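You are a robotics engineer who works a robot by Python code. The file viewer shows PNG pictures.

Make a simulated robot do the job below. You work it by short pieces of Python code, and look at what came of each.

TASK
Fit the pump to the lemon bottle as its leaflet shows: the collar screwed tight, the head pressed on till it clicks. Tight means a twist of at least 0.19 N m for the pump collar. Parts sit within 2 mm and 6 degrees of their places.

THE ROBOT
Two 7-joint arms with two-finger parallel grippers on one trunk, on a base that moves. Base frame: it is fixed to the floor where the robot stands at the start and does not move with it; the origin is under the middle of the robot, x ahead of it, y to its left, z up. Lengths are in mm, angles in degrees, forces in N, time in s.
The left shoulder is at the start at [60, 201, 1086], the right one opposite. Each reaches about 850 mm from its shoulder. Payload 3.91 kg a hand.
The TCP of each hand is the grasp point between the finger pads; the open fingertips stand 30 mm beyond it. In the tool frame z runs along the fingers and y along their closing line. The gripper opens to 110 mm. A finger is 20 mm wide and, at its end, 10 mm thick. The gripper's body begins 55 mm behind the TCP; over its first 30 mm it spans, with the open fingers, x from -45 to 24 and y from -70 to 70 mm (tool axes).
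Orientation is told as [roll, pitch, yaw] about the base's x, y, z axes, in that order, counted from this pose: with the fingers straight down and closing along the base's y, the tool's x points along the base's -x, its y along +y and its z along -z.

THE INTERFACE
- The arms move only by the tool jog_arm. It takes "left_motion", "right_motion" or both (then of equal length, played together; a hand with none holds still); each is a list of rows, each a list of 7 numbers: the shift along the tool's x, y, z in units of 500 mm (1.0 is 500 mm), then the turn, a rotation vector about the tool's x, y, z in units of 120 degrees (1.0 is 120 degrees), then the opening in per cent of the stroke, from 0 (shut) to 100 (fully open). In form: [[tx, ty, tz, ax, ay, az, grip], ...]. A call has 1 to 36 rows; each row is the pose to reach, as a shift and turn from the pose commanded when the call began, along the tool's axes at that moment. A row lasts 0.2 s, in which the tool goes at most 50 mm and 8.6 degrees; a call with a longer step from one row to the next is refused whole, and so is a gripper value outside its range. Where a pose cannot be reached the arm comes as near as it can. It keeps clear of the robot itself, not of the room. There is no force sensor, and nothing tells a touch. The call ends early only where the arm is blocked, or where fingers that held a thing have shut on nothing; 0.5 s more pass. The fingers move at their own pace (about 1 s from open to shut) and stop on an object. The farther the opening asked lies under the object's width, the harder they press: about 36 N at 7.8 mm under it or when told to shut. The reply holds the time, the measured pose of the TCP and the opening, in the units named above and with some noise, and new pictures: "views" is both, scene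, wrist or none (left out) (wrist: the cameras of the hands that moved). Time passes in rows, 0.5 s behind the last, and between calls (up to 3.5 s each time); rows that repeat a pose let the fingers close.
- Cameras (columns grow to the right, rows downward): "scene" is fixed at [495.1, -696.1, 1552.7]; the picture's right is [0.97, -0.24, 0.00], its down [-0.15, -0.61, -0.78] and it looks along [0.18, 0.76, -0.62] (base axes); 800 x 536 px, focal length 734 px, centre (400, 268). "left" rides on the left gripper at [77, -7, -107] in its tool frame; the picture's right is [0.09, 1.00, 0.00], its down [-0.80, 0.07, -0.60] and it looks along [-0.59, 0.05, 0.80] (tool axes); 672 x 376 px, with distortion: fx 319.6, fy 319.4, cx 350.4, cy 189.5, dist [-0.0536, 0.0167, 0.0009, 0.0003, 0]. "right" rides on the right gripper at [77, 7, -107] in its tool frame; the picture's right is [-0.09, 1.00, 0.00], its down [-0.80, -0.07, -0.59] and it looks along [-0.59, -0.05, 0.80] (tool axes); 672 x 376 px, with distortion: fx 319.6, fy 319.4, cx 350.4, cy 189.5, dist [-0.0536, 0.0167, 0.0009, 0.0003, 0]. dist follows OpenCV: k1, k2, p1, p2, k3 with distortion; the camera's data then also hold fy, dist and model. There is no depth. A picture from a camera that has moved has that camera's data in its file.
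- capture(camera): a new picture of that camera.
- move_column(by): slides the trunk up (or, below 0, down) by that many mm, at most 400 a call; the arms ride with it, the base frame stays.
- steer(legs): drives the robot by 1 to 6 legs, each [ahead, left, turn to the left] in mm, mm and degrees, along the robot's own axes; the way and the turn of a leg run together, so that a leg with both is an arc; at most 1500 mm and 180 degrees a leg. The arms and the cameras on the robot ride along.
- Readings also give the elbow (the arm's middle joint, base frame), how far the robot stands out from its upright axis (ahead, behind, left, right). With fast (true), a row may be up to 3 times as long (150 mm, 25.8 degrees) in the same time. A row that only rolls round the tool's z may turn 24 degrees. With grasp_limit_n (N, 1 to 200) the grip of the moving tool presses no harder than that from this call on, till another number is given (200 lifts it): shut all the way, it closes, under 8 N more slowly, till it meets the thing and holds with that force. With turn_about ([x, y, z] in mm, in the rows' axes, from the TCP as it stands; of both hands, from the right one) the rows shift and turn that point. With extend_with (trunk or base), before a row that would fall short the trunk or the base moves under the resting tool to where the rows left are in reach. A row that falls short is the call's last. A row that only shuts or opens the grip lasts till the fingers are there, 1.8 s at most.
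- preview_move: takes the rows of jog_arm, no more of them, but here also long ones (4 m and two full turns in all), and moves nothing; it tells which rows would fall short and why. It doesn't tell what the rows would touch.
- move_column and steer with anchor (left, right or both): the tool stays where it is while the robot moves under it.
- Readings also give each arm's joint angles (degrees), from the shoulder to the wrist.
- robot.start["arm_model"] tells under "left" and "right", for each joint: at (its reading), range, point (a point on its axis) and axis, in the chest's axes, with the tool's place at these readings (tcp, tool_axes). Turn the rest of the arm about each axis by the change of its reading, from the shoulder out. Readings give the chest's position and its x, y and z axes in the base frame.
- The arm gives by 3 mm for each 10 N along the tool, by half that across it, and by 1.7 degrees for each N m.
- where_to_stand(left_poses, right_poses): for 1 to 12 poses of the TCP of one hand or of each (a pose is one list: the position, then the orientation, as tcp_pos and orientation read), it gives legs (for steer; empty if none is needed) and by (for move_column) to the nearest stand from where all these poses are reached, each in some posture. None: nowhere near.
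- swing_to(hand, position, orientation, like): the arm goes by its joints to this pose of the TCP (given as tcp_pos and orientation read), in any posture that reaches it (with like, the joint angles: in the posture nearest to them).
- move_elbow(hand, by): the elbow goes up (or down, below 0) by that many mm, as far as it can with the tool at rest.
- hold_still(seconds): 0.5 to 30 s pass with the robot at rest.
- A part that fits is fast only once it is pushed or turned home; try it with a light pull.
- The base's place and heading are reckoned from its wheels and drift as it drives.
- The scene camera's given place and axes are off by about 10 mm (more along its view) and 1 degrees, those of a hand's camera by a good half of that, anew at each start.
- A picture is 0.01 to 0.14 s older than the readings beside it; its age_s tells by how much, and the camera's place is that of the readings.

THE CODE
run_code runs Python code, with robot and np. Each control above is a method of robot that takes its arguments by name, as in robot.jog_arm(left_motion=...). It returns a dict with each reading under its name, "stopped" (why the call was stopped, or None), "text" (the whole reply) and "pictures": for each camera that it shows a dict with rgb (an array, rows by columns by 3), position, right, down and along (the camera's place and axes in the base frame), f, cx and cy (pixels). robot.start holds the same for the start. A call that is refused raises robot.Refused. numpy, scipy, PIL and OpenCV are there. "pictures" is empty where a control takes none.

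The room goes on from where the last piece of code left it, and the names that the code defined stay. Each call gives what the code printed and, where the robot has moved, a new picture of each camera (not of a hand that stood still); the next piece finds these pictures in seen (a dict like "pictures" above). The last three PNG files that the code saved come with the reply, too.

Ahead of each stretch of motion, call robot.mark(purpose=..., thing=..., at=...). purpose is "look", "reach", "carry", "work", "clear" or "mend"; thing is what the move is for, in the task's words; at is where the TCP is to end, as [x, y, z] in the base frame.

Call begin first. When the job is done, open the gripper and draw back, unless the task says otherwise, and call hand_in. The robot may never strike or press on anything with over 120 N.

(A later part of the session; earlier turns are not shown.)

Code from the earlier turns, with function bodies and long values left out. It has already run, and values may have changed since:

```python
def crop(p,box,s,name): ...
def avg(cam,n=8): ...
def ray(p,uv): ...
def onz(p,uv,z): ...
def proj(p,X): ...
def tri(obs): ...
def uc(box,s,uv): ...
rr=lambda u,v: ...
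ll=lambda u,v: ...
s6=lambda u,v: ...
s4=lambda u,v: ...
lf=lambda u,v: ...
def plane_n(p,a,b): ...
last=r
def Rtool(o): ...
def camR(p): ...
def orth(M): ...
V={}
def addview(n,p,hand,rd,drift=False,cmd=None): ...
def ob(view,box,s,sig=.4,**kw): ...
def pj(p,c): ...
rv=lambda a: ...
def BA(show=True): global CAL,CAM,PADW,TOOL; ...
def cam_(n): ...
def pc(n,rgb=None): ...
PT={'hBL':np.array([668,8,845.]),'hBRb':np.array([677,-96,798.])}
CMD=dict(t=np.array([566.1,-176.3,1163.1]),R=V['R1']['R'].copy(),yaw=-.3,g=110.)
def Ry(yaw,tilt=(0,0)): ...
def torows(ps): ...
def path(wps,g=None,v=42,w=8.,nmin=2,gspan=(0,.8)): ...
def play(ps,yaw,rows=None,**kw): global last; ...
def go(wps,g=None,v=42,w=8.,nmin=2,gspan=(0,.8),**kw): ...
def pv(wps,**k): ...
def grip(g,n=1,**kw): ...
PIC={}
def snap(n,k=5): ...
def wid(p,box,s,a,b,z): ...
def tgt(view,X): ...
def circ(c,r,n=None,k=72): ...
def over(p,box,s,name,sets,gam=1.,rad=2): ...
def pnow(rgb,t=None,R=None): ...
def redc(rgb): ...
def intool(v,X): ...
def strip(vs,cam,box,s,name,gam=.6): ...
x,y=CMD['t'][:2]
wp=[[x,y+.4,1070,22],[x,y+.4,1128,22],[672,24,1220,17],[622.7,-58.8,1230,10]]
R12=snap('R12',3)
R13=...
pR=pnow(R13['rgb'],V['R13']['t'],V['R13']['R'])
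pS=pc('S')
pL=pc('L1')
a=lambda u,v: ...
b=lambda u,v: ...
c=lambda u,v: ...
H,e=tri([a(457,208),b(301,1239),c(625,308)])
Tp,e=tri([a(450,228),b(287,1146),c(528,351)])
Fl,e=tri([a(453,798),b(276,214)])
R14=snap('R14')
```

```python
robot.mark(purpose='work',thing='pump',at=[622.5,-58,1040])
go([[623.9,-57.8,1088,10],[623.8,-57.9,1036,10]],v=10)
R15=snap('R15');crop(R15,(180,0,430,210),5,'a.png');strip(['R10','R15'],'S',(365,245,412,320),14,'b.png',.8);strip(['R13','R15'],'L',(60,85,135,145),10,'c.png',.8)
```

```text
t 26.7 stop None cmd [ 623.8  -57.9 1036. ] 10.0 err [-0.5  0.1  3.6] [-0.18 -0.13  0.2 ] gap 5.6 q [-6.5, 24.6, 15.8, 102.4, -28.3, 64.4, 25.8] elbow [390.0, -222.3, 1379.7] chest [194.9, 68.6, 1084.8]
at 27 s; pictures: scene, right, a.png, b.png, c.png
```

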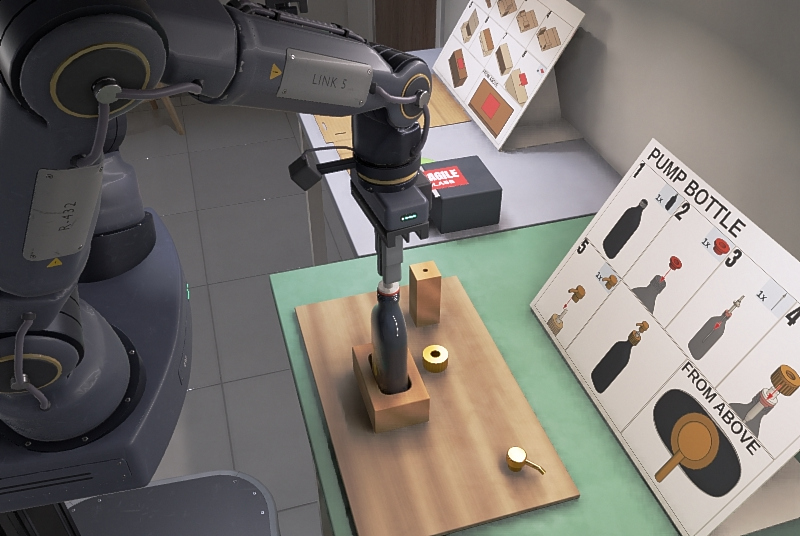

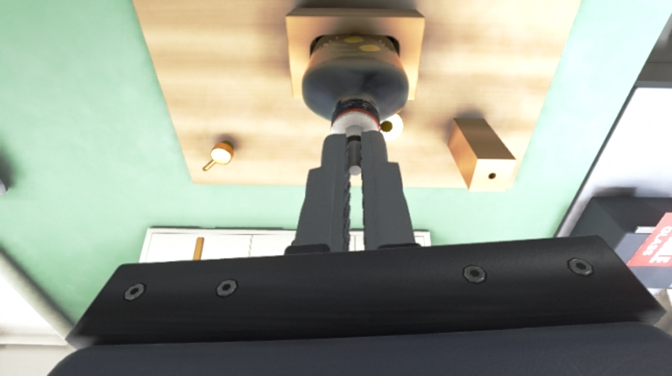

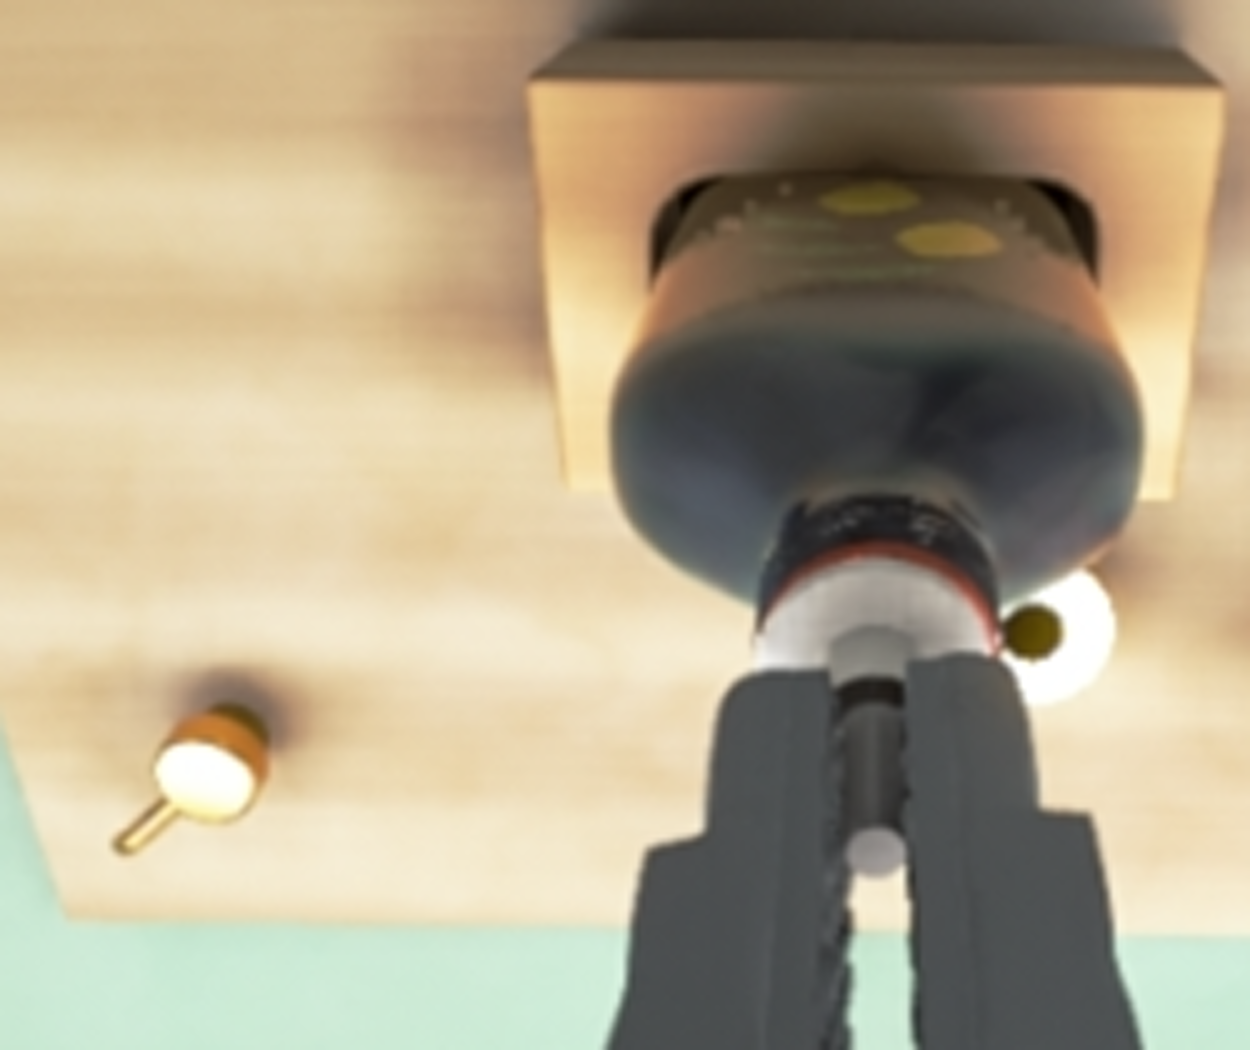

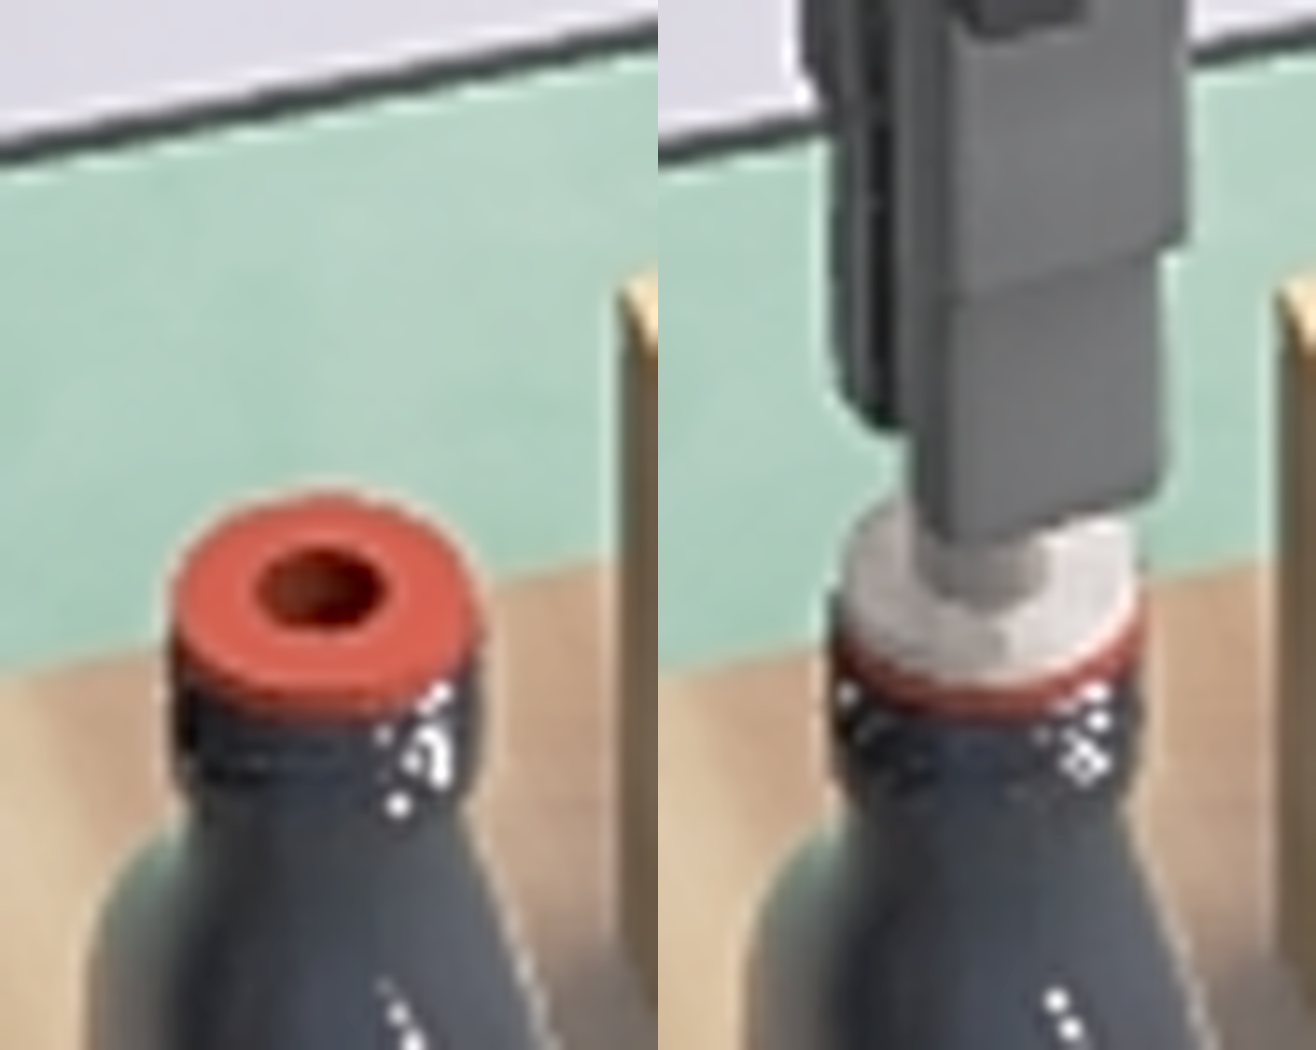

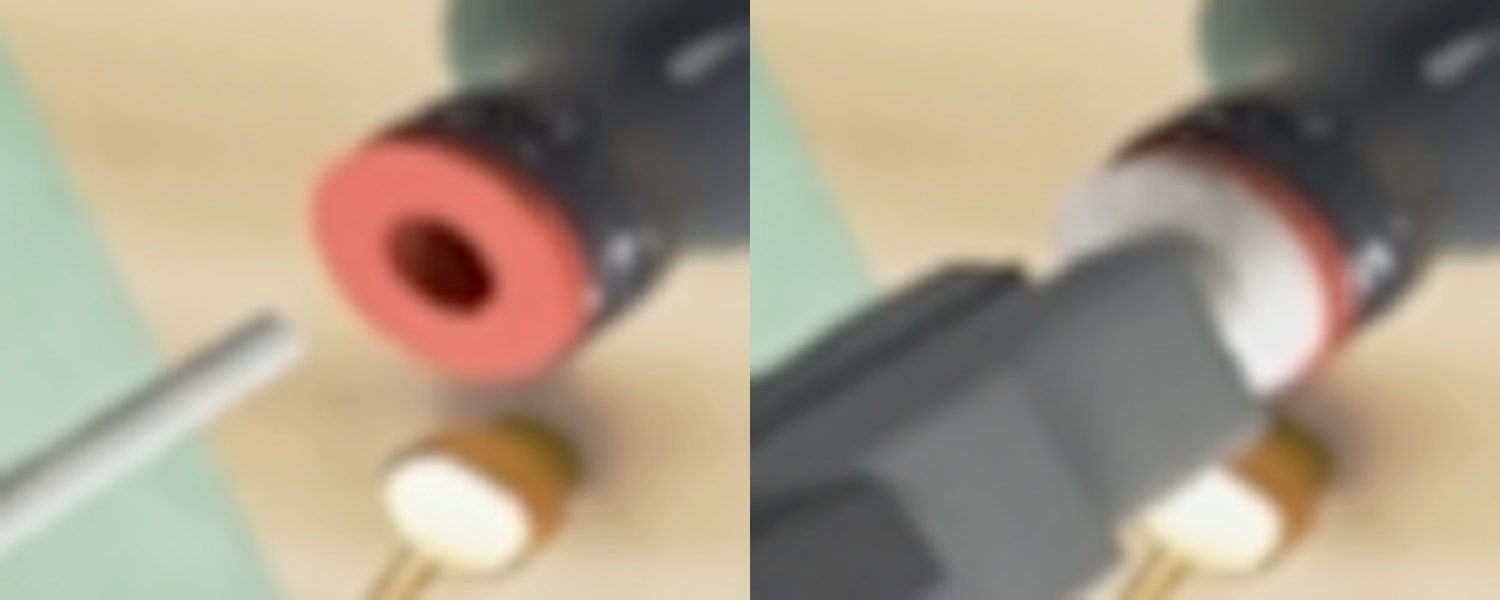

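```python
robot.mark(purpose='clear',thing='pump',at=[623,-58,1070])
R_=CMD['R'];xy=list(CMD['t'][:2])
play([([*xy,z],R_,g) for z,g in [(1038,30),(1038.3,30),(1038.6,30),(1044,30),(1058,34),(1069,38)]],10)
R16=snap('R16');crop(R16,(180,0,430,210),5,'a.png')
wp=[[660,-38,1068,70],[695.8,-17.8,1000,190],[695.8,-17.8,975,195],[695.8,-17.8,885,195]]
pv(wp,g=56)
robot.mark(purpose='reach',thing='pump collar',at=[694.8,-17.4,842])
try: go(wp,g=56,w=15,v=34)
except robot.Refused as e:
    print(e);go(wp,g=56,w=8.4,v=34)
R17=snap('R17');crop(R17,(0,0,672,376),2,'b.png');crop(PIC['R17']['L'],(60,10,330,210),5,'c.png')
```

```text
t 28.4 stop None cmd [ 623.8  -57.9 1069. ] 10 err [-1.1  0.   1.3] [-0.1  -0.02  0.2 ] gap 37.5 q [-7.3, 22.3, 16.6, 99.3, -26.5, 69.7, 24.4] elbow [381.6, -223.9, 1385.2] chest [195.3, 68.6, 1084.6]
28 every row is in reach
row 2 steps farther than a row can; nothing moved
t 34.8 stop None cmd [695.8 -17.8 885. ] 195.0 err [0.1 1.5 1.1] [0.07 0.12 0.1 ] gap 56.4 q [12.0, 58.8, 40.0, 91.4, -62.5, 64.1, -139.2] elbow [534.7, -250.8, 1228.3] chest [196.1, 69.5, 1085.6]
at 35 s; pictures: scene, right, a.png, b.png, c.png
```

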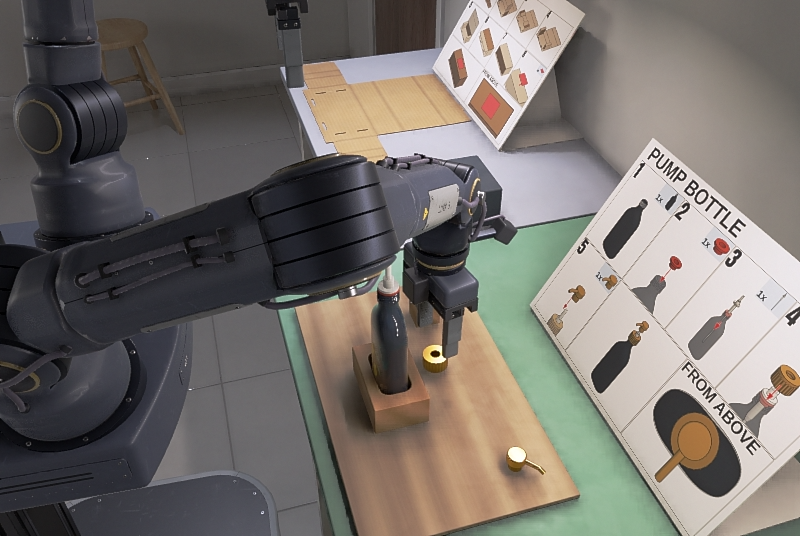

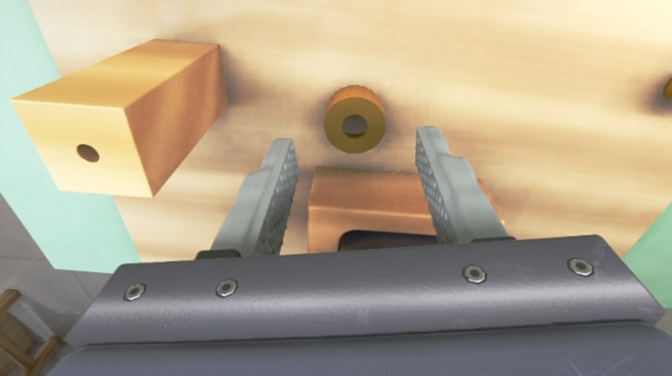

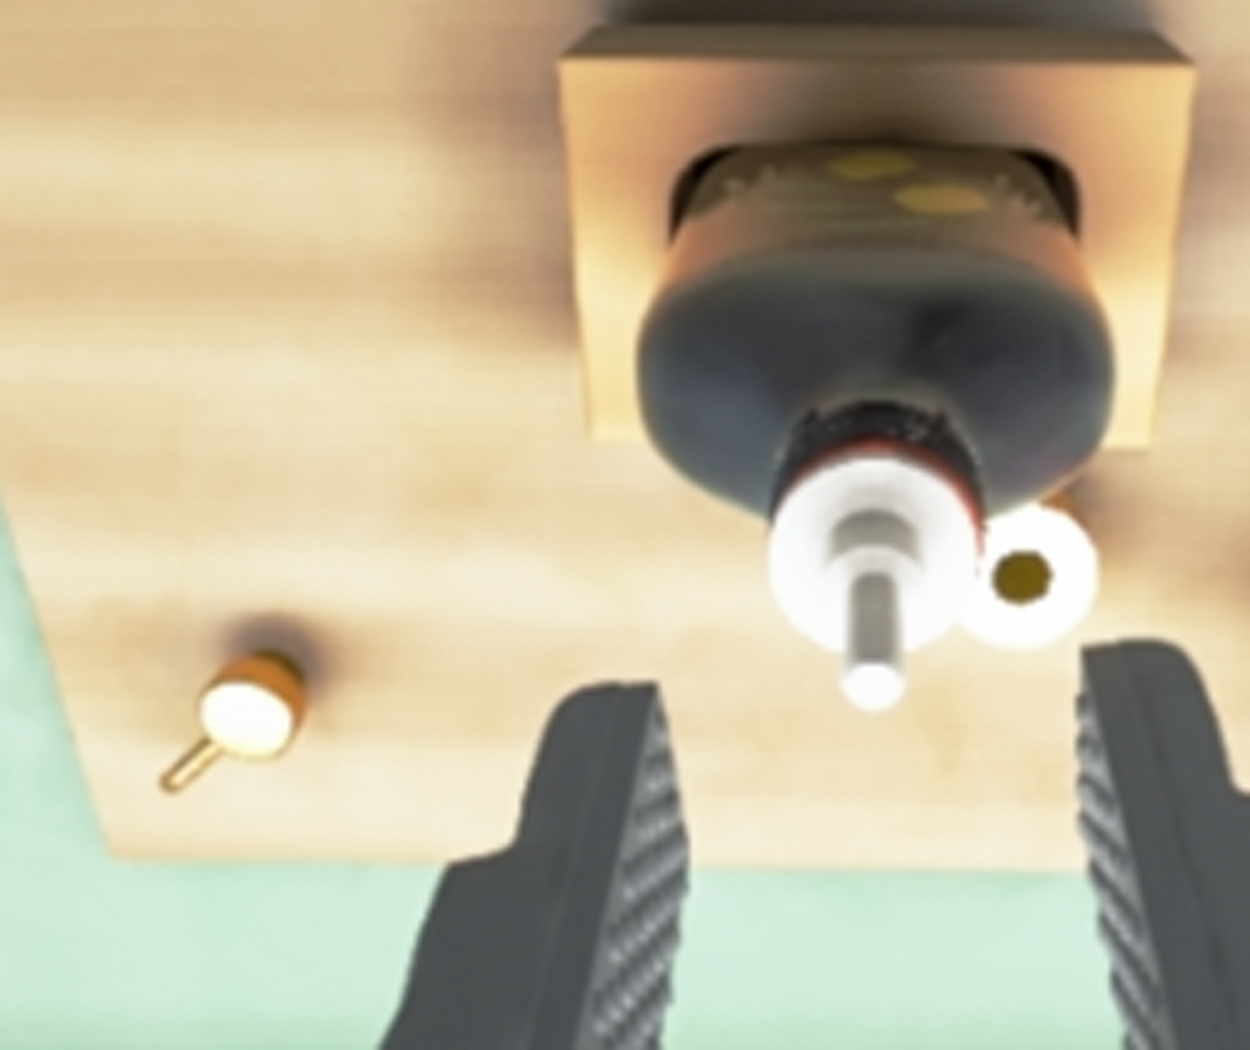

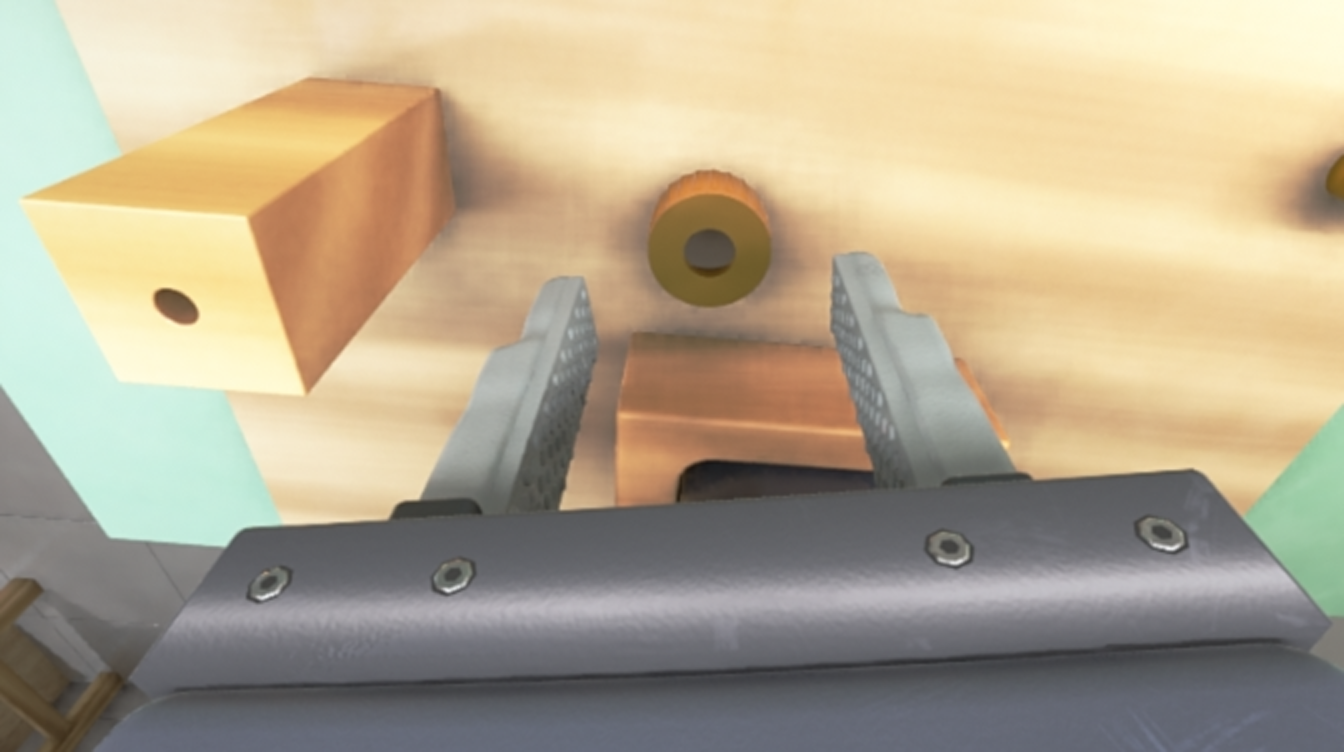

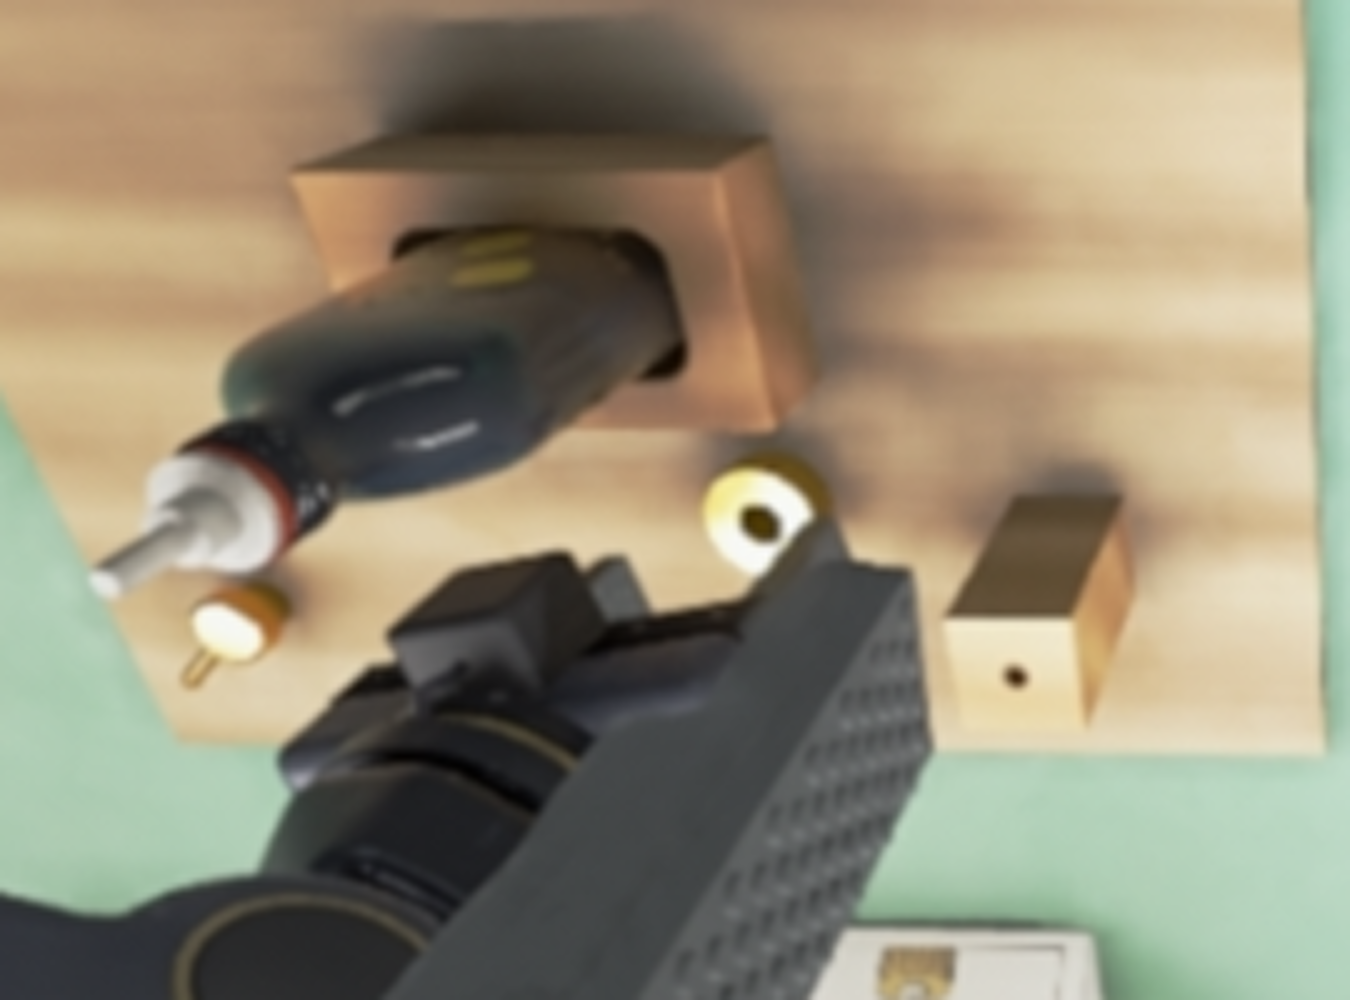

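```python
ob('R17',(0,0),2,sig=.5,collar=(709.5,253),sthole=(176,306),sBL=(21,200),sBR=(248,217),sFR=(305,395),sFL=(119,381),sBRb=(439,88),sFRb=(455,209),hBL=(617,412))
ob('R16',(180,0),5,hFR=(558,58),hFL=(1198,67),hBR=(593,440),hBL=(1150,448),hFRb=(600,24),hFLb=(1158,32),collar=(1022,577),head=(246,719),bBR=(112,857),stem=(873,686))
ob('L1',(60,10),5,stem=(106,582))
BA(['neck','stem','collar','head','bFL'])
print(intool('R17',PT['collar']))
T=tgt('R17',[*PT['collar'][:2],PT['collar'][2]+16]);print(T)
assert np.linalg.norm(T-[695.5,-18,841])<3
robot.mark(purpose='reach',thing='pump collar',at=T.tolist())
go([[*T,195]],g=50,v=18)
R18=snap('R18');crop(R18,(280,80,440,220),8,'a.png');crop(PIC['R18']['L'],(60,10,330,210),5,'c.png')
print((proj(pnow(None),[0,0,16])-[280,80]+.5)*8)
```

```text
cost 124.48331014979352 dof 306
R [-2.48 -1.04  4.17  0.37 -0.06  0.43] [0.23 0.24 0.24 0.06 0.07 0.09]
L [-4.88 -7.42  5.48 -0.06  0.19 -0.41] S [ 3.54 -1.56 -7.69 -0.17  0.31  1.16] drift [ 0.01 -0.86 -0.   -0.06]
R0 rms 0.48 [('hFRb', array([ 0.1, -1.6]))] (array([-0.1 ,  0.52,  0.29,  0.04, -0.01,  0.01]), array([ 371.94, -245.83, 1164.  ]))
L0 rms 0.33 [] (array([ 0.11, -0.56,  0.09, -0.03, -0.  , -0.  ]), array([ 356.05,  124.71, 1195.74]))
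R1 rms 0.38 [('hFRb', array([ 0.3, -1.5]))] (array([-0.12,  0.7 ,  0.49,  0.07,  0.03, -0.03]), array([ 566.04, -175.65, 1163.27]))
L1 rms 0.32 [('hFLb', array([ 1.1, -0.2]))] (array([ 0.06,  0.32, -0.27,  0.03,  0.01,  0.01]), array([ 550.87,  194.92, 1194.89]))
R2 rms 0.28 [] (array([-0.39,  0.2 , -0.16, -0.09, -0.01,  0.02]), array([ 714.5 , -137.4 ,  886.16]))
R3 rms 0.24 [] (array([-0.1 , -0.27, -0.01,  0.02,  0.01, -0.02]), array([ 712.48, -140.07,  843.03]))
R4 rms 0.24 [] (array([ 0.32,  0.36,  0.06, -0.03, -0.04,  0.03]), array([ 716.86, -129.49,  843.71]))
R6 rms 0.20 [] (array([-0.69,  0.71, -0.47, -0.01,  0.01,  0.04]), array([ 622.63,  -57.  , 1068.75]))
R7 rms 0.20 [] (array([-0.04,  0.17, -0.21,  0.02, -0.01, -0.  ]), array([ 620.84,  -58.66, 1029.42]))
R8 rms 0.27 [] (array([-0.26, -0.8 , -0.18, -0.03, -0.01, -0.06]), array([ 621.56,  -57.74, 1022.08]))
R9 rms 0.23 [] (array([ 0.61, -0.05,  0.39,  0.02, -0.04,  0.03]), array([ 621.08,  -57.22, 1030.84]))
R10 rms 0.24 [] (array([-1.  , -0.44, -0.41, -0.  ,  0.05, -0.07]), array([ 701.46,   78.27, 1057.42]))
R16 rms 0.23 [] (array([ 0.45, -0.38,  0.44, -0.03,  0.02, -0.  ]), array([ 623.22,  -58.25, 1070.52]))
R17 rms 0.31 [] (array([ 1.22, -0.46,  0.01, -0.02, -0.01,  0.04]), array([696.67, -16.76, 886.49]))
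S rms 0.30 [] 
bFL [517.69 143.08 806.45] [0.75 0.82 0.65]
collar [694.56 -17.26 826.01] [0.4  0.37 0.59]
head [ 745.59 -200.88  829.25] [0.55 0.44 0.69]
neck [622.16 -57.7  990.36] [0.42 0.38 0.65]
stem [ 623.32  -58.5  1026.74] [0.57 0.43 0.85]
[-2.07 -0.02 60.49]
[693.68 -18.3  840.52]
t 36.1 stop None cmd [693.68 -18.3  840.52] 195.0 err [-1.28 -0.6   1.08] [-0.14 -0.25  0.1 ] gap 50.4 q [12.0, 63.1, 36.3, 91.8, -66.6, 59.1, -136.9] elbow [546.8, -245.3, 1207.4] chest [196.2, 69.5, 1085.6]
[602.53 693.5 ]
at 36 s; pictures: scene, right, a.png, c.png
```

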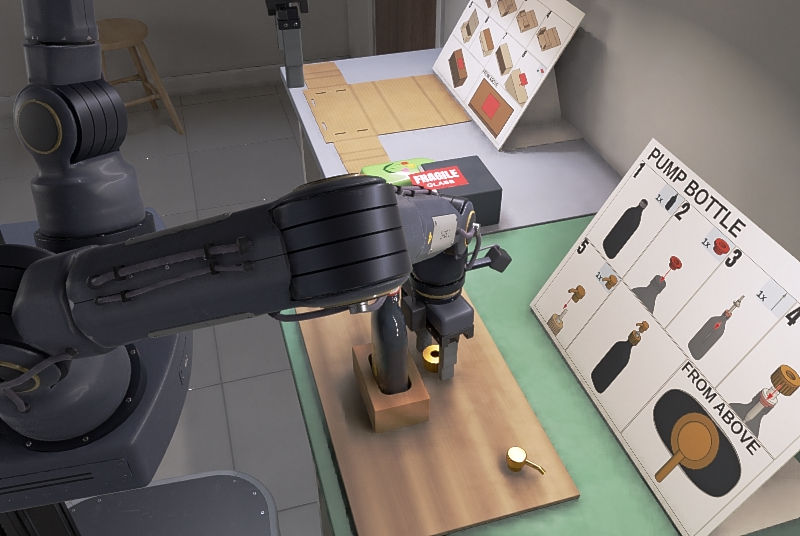

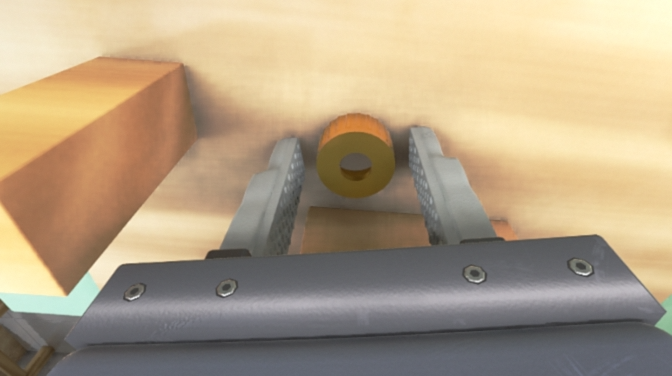

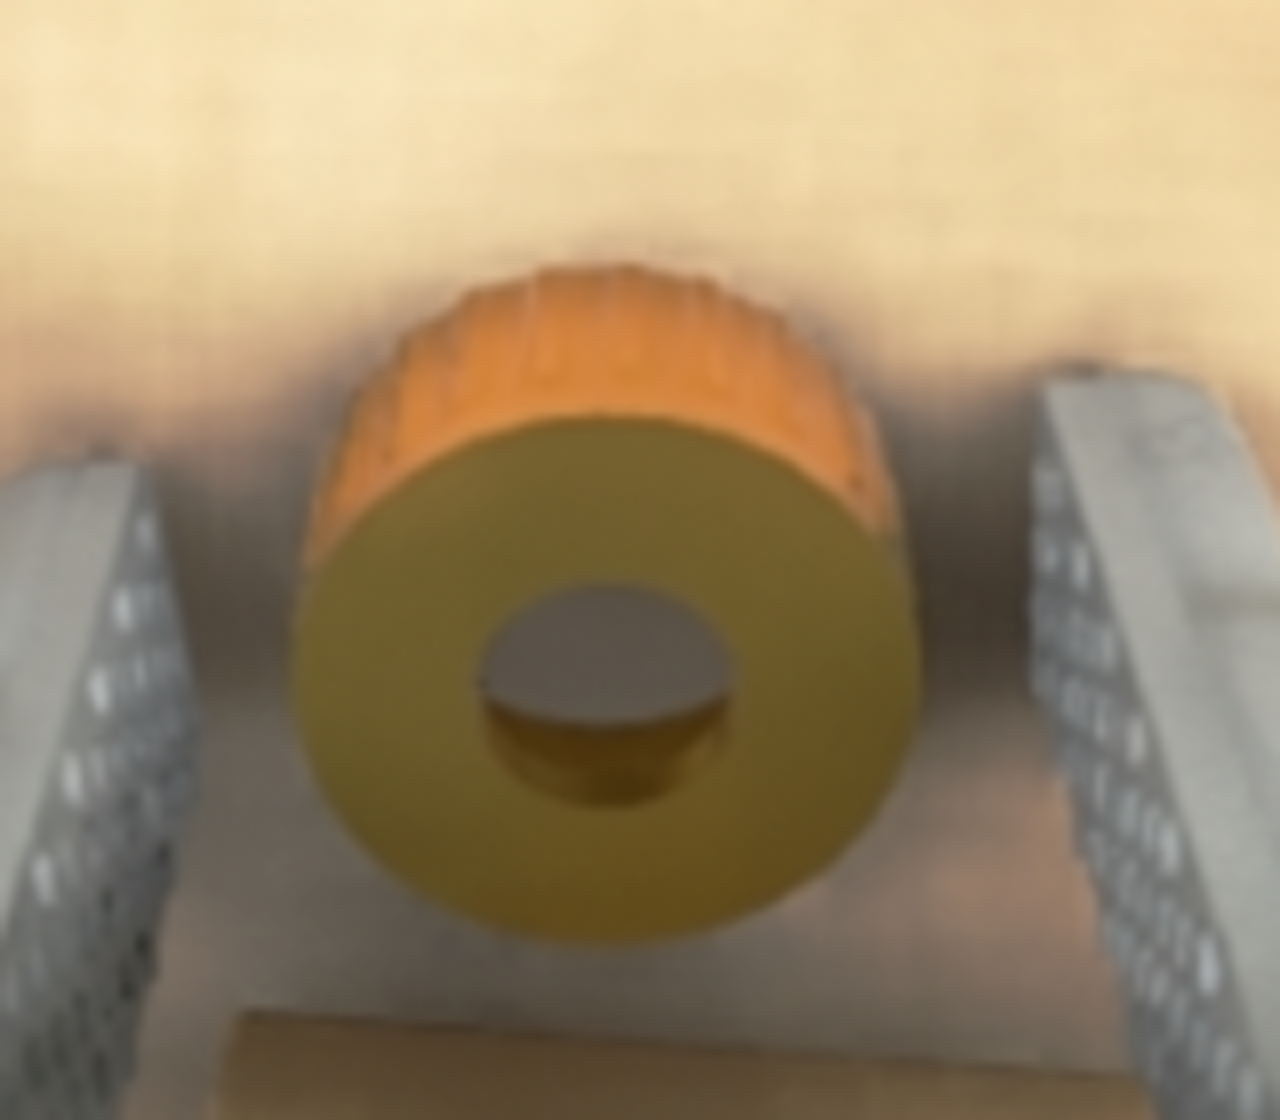

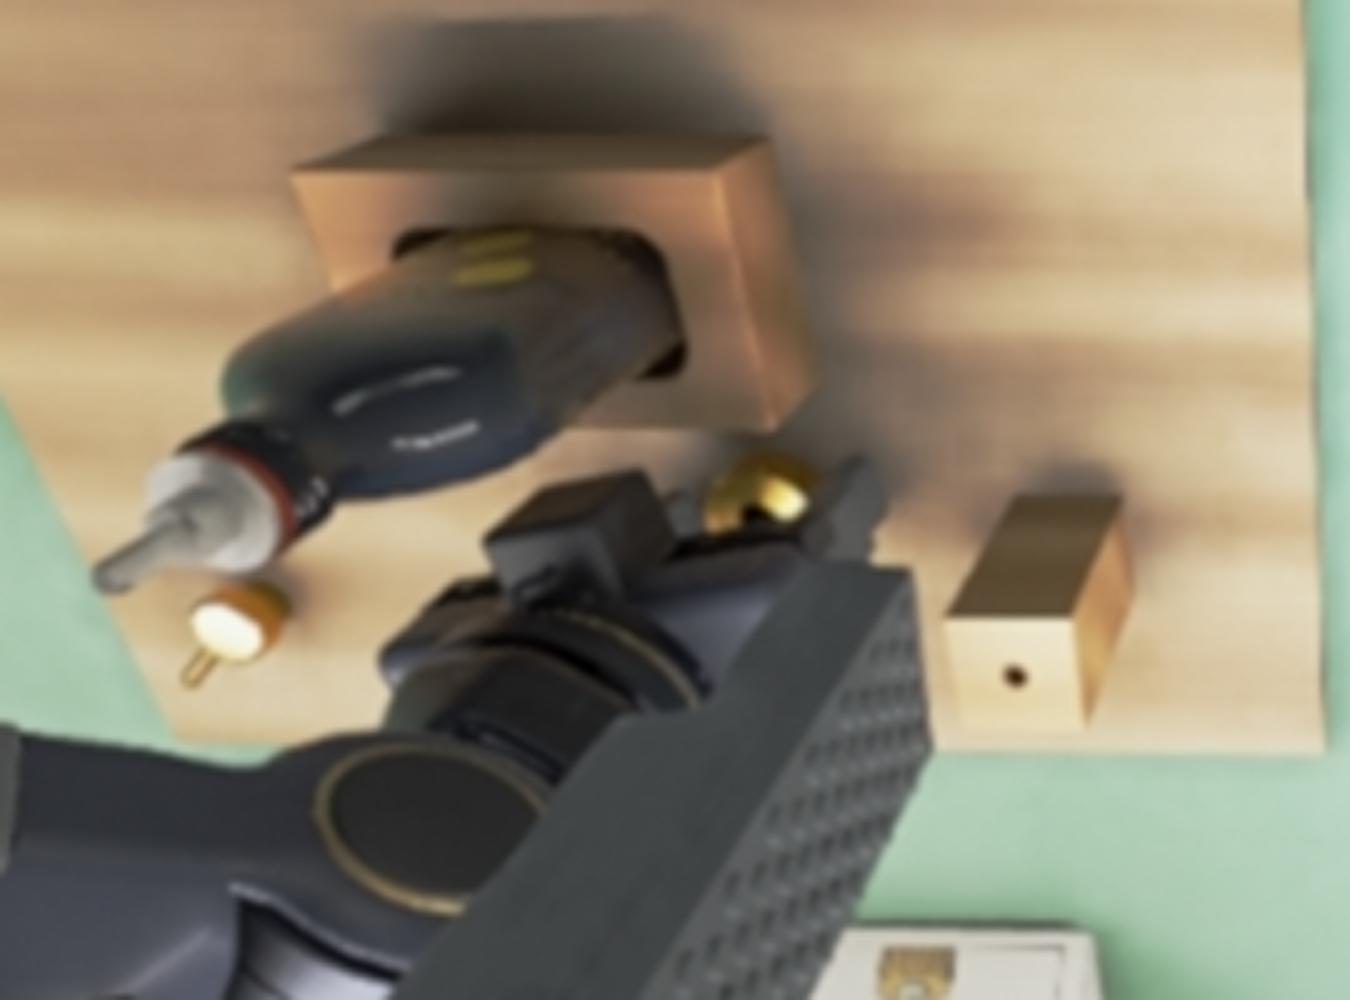

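```python
x,y=CMD['t'][:2];wp=[[x,y,900,195],[x,y,1000,195],[672,-31,1070,195],[623.8,-58.2,1075,195]]
pv(wp,v=38)
grip(0,grasp_limit_n=15)
R19=snap('R19',3)
if 29<last['right_finger_gap']<36:
    robot.mark(purpose='carry',thing='pump collar',at=[623,-58,1020])
    go(wp,v=38)
    R20=snap('R20');crop(R20,(250,0,460,210),5,'a.png');crop(PIC['R20']['S'],(355,215,425,315),11,'b.png');crop(PIC['R20']['L'],(10,70,150,190),8,'c.png')
```

```text
10 every row is in reach
t 37.9 stop None cmd [693.68 -18.3  840.52] 195.0 err [-0.88 -1.    1.28] [-0.12  0.07  0.  ] gap 32.6 q [12.0, 63.2, 36.4, 91.5, -66.3, 59.4, -137.2] elbow [546.8, -245.3, 1207.4] chest [196.0, 69.5, 1085.6]
t 40.2 stop None cmd [ 623.8  -58.2 1075. ] 195.0 err [0.  0.7 0.9] [-0.12  0.07  0.  ] gap 32.6 q [18.9, 30.6, 54.3, 98.8, -42.0, 79.3, -147.1] elbow [416.7, -283.8, 1342.1] chest [195.6, 69.3, 1085.5]
at 40 s; pictures: scene, right, a.png, b.png, c.png
```

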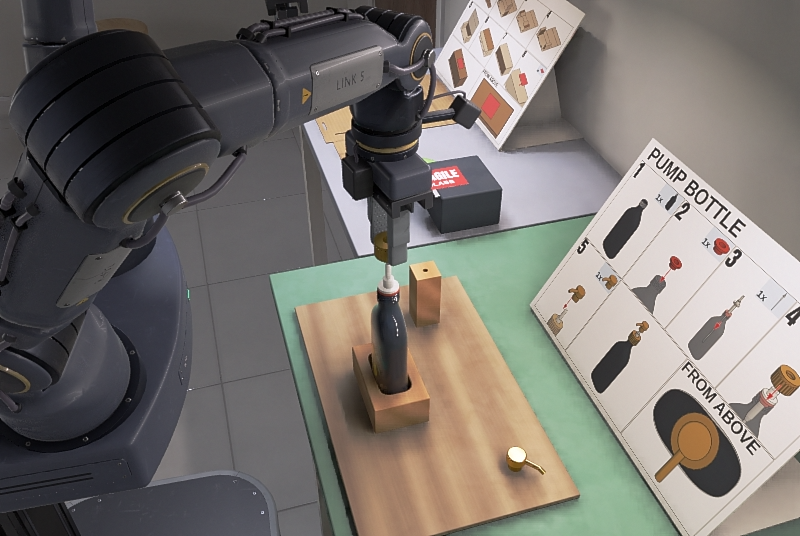

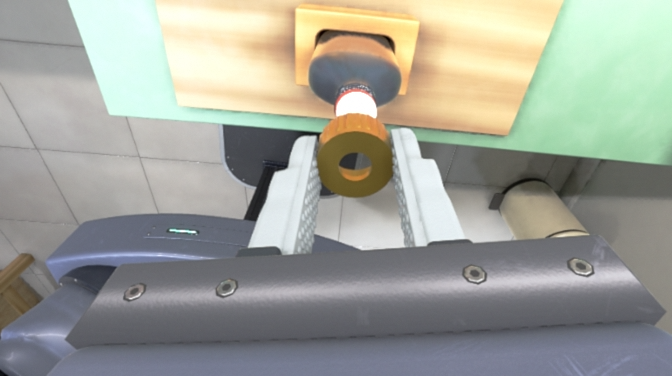

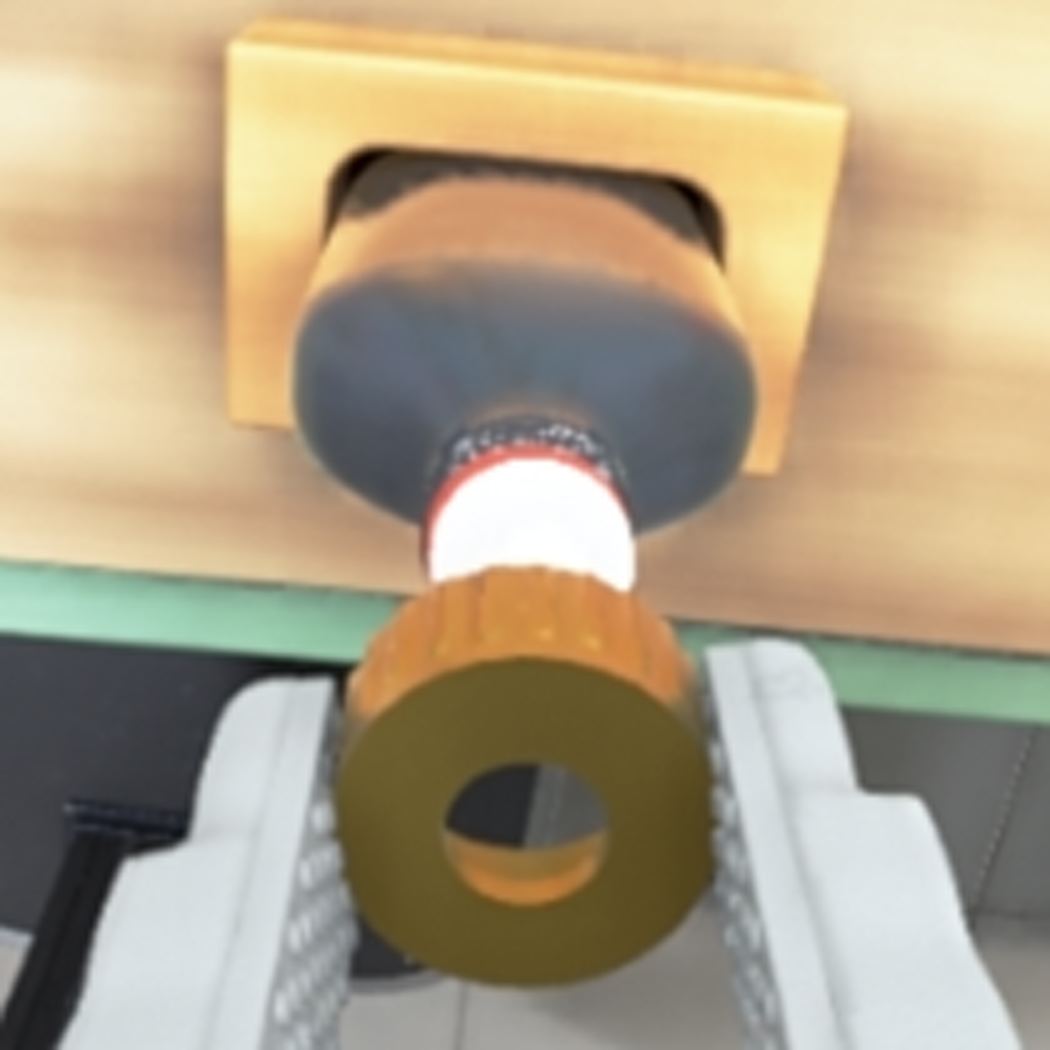

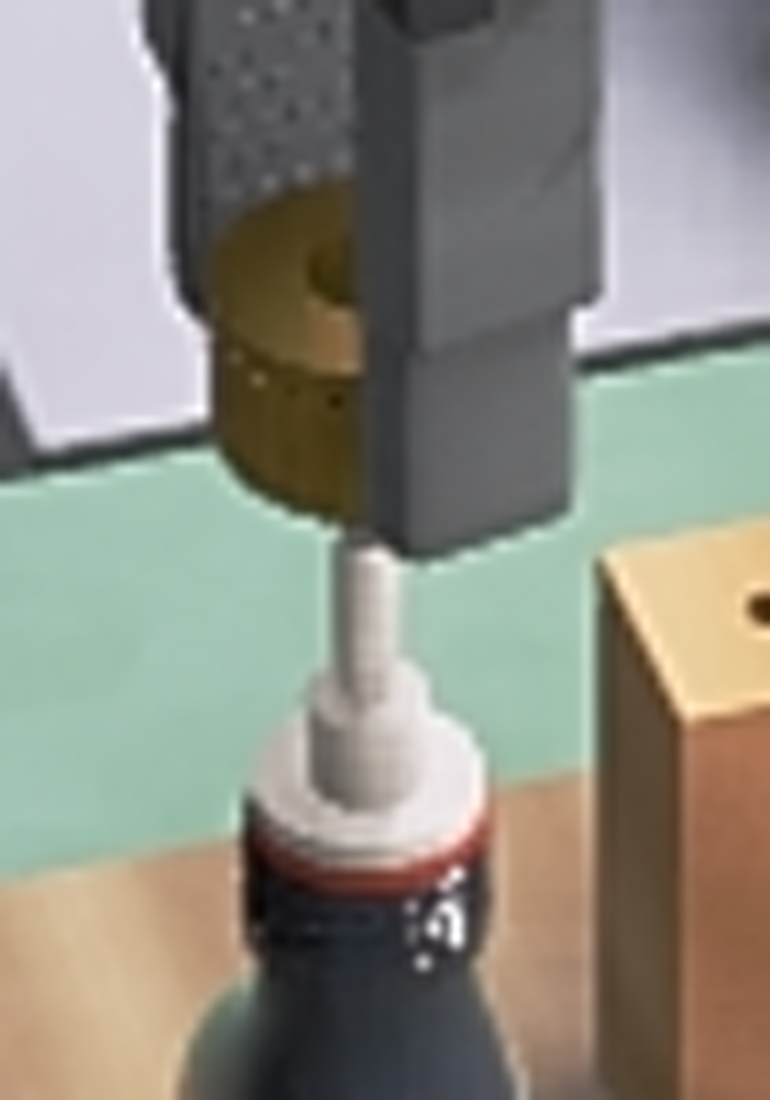

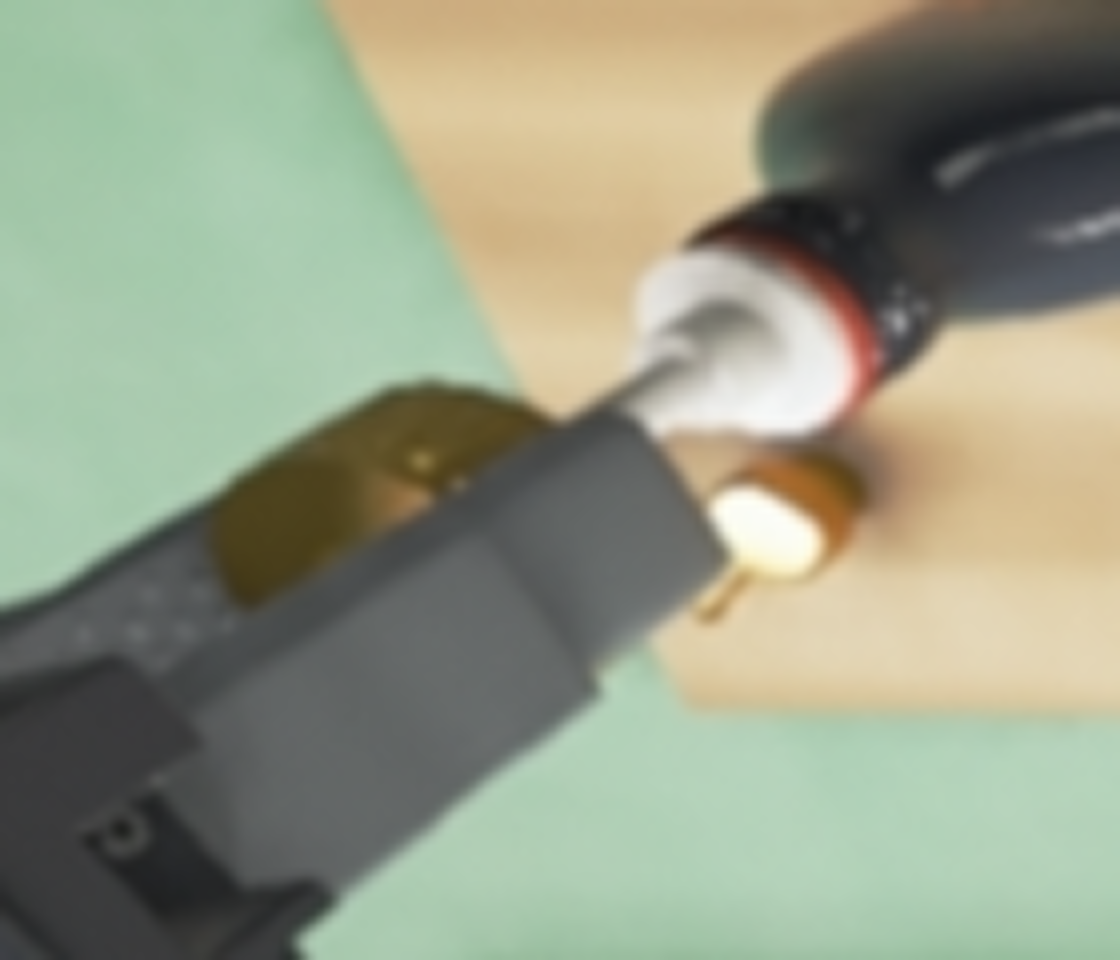

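```python
ob('R20',(250,0),5,hBL=(227,41),hBR=(849,108),hFL=(228,423),hFR=(777,475),hBRb=(808,72))
ob('R20',(0,0),1,sig=.8,bFL=(177,106),bFR=(508,135))
PT['flg']=np.array([623,-58,995.])
ob('R16',(180,0),5,flg=(874,561));ob('S',(355,215),11,flg=(366,776));ob('L1',(10,70),8,sig=.6,flg=(738,347))
BA(['neck','stem','flg'])
col=onz(pnow(None),uc((250,0),5,(526,834)),15.8);W=TOOL['R20'][0]+TOOL['R20'][1]@col;print(col,W,PT['flg']-W)
Fg=PT['flg'];sets=[circ(W,17),circ(W-[0,0,19.5],17),circ(Fg,12.6),circ(Fg-[0,0,5],12.7),circ(W,7)]
over(pc('S',PIC['R20']['S']['rgb']),(360,225,415,305),14,'a.png',sets,.7);over(pc('R20'),(305,70,405,205),9,'b.png',sets);over(pc('L1',PIC['R20']['L']['rgb']),(25,85,135,165),10,'c.png',sets,.7)
```

```text
cost 132.9521583682531 dof 323
R [-2.54 -1.11  4.04  0.36 -0.01  0.42] [0.22 0.24 0.24 0.06 0.07 0.09]
L [-4.53 -7.7   5.1  -0.09  0.2  -0.43] S [ 4.25 -1.57 -7.68 -0.15  0.37  1.18] drift [ 0.04 -0.95 -0.   -0.06]
R0 rms 0.49 [('hFRb', array([ 0. , -1.6]))] (array([-0.1 ,  0.46,  0.51,  0.05, -0.02,  0.01]), array([ 371.97, -246.  , 1164.22]))
L0 rms 0.33 [] (array([ 0.1 , -0.5 ,  0.13, -0.03, -0.  , -0.  ]), array([ 356.08,  124.65, 1195.78]))
R1 rms 0.38 [('hFRb', array([ 0.3, -1.5]))] (array([-0.08,  0.63,  0.58,  0.07,  0.03, -0.02]), array([ 566.08, -175.73, 1163.36]))
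L1 rms 0.36 [('hFLb', array([ 1.1, -0.1])), ('gask', array([0.6, 1. ])), ('flg', array([-0.1, -0.9]))] (array([ 0.06,  0.26, -0.31,  0.03,  0.01,  0.02]), array([ 550.87,  194.86, 1194.86]))
R2 rms 0.30 [] (array([-0.59,  0.25, -0.14, -0.1 , -0.01,  0.01]), array([ 714.3 , -137.35,  886.18]))
R3 rms 0.25 [] (array([-0.33, -0.2 ,  0.03,  0.02,  0.01, -0.02]), array([ 712.26, -140.  ,  843.06]))
R4 rms 0.25 [] (array([ 0.08,  0.42,  0.09, -0.03, -0.05,  0.02]), array([ 716.62, -129.44,  843.74]))
R6 rms 0.20 [] (array([-0.76,  0.64, -0.41, -0.01,  0.  ,  0.05]), array([ 622.55,  -57.08, 1068.81]))
R7 rms 0.20 [] (array([-0.12,  0.12, -0.17,  0.02, -0.01,  0.01]), array([ 620.76,  -58.7 , 1029.46]))
R8 rms 0.28 [] (array([-0.34, -0.85, -0.14, -0.04, -0.02, -0.05]), array([ 621.48,  -57.79, 1022.12]))
R9 rms 0.23 [] (array([ 0.53, -0.1 ,  0.42,  0.02, -0.04,  0.03]), array([ 621.  ,  -57.27, 1030.87]))
R10 rms 0.23 [] (array([-1.12, -0.49, -0.42,  0.  ,  0.04, -0.07]), array([ 701.33,   78.23, 1057.4 ]))
R16 rms 0.22 [] (array([ 0.44, -0.39,  0.47, -0.04,  0.02,  0.  ]), array([ 623.21,  -58.25, 1070.55]))
R17 rms 0.31 [] (array([ 0.84, -0.54,  0.15, -0.03,  0.  ,  0.03]), array([696.29, -16.83, 886.63]))
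R20 rms 0.39 [] (array([ 1.69,  0.26, -0.76, -0.01, -0.05, -0.03]), array([ 624.58,  -57.09, 1074.69]))
S rms 0.31 [('hBRb', array([0.5, 0.9]))] 
flg [622.66 -58.38 995.91] [0.45 0.39 0.7 ]
neck [621.94 -57.8  990.61] [0.42 0.37 0.65]
stem [ 623.05  -58.54 1027.14] [0.54 0.42 0.8 ]
[ 0.02 -0.02 15.8 ] [ 624.6   -57.09 1058.89] [ -1.94  -1.29 -62.97]
at 40 s; pictures: a.png, b.png, c.png
```

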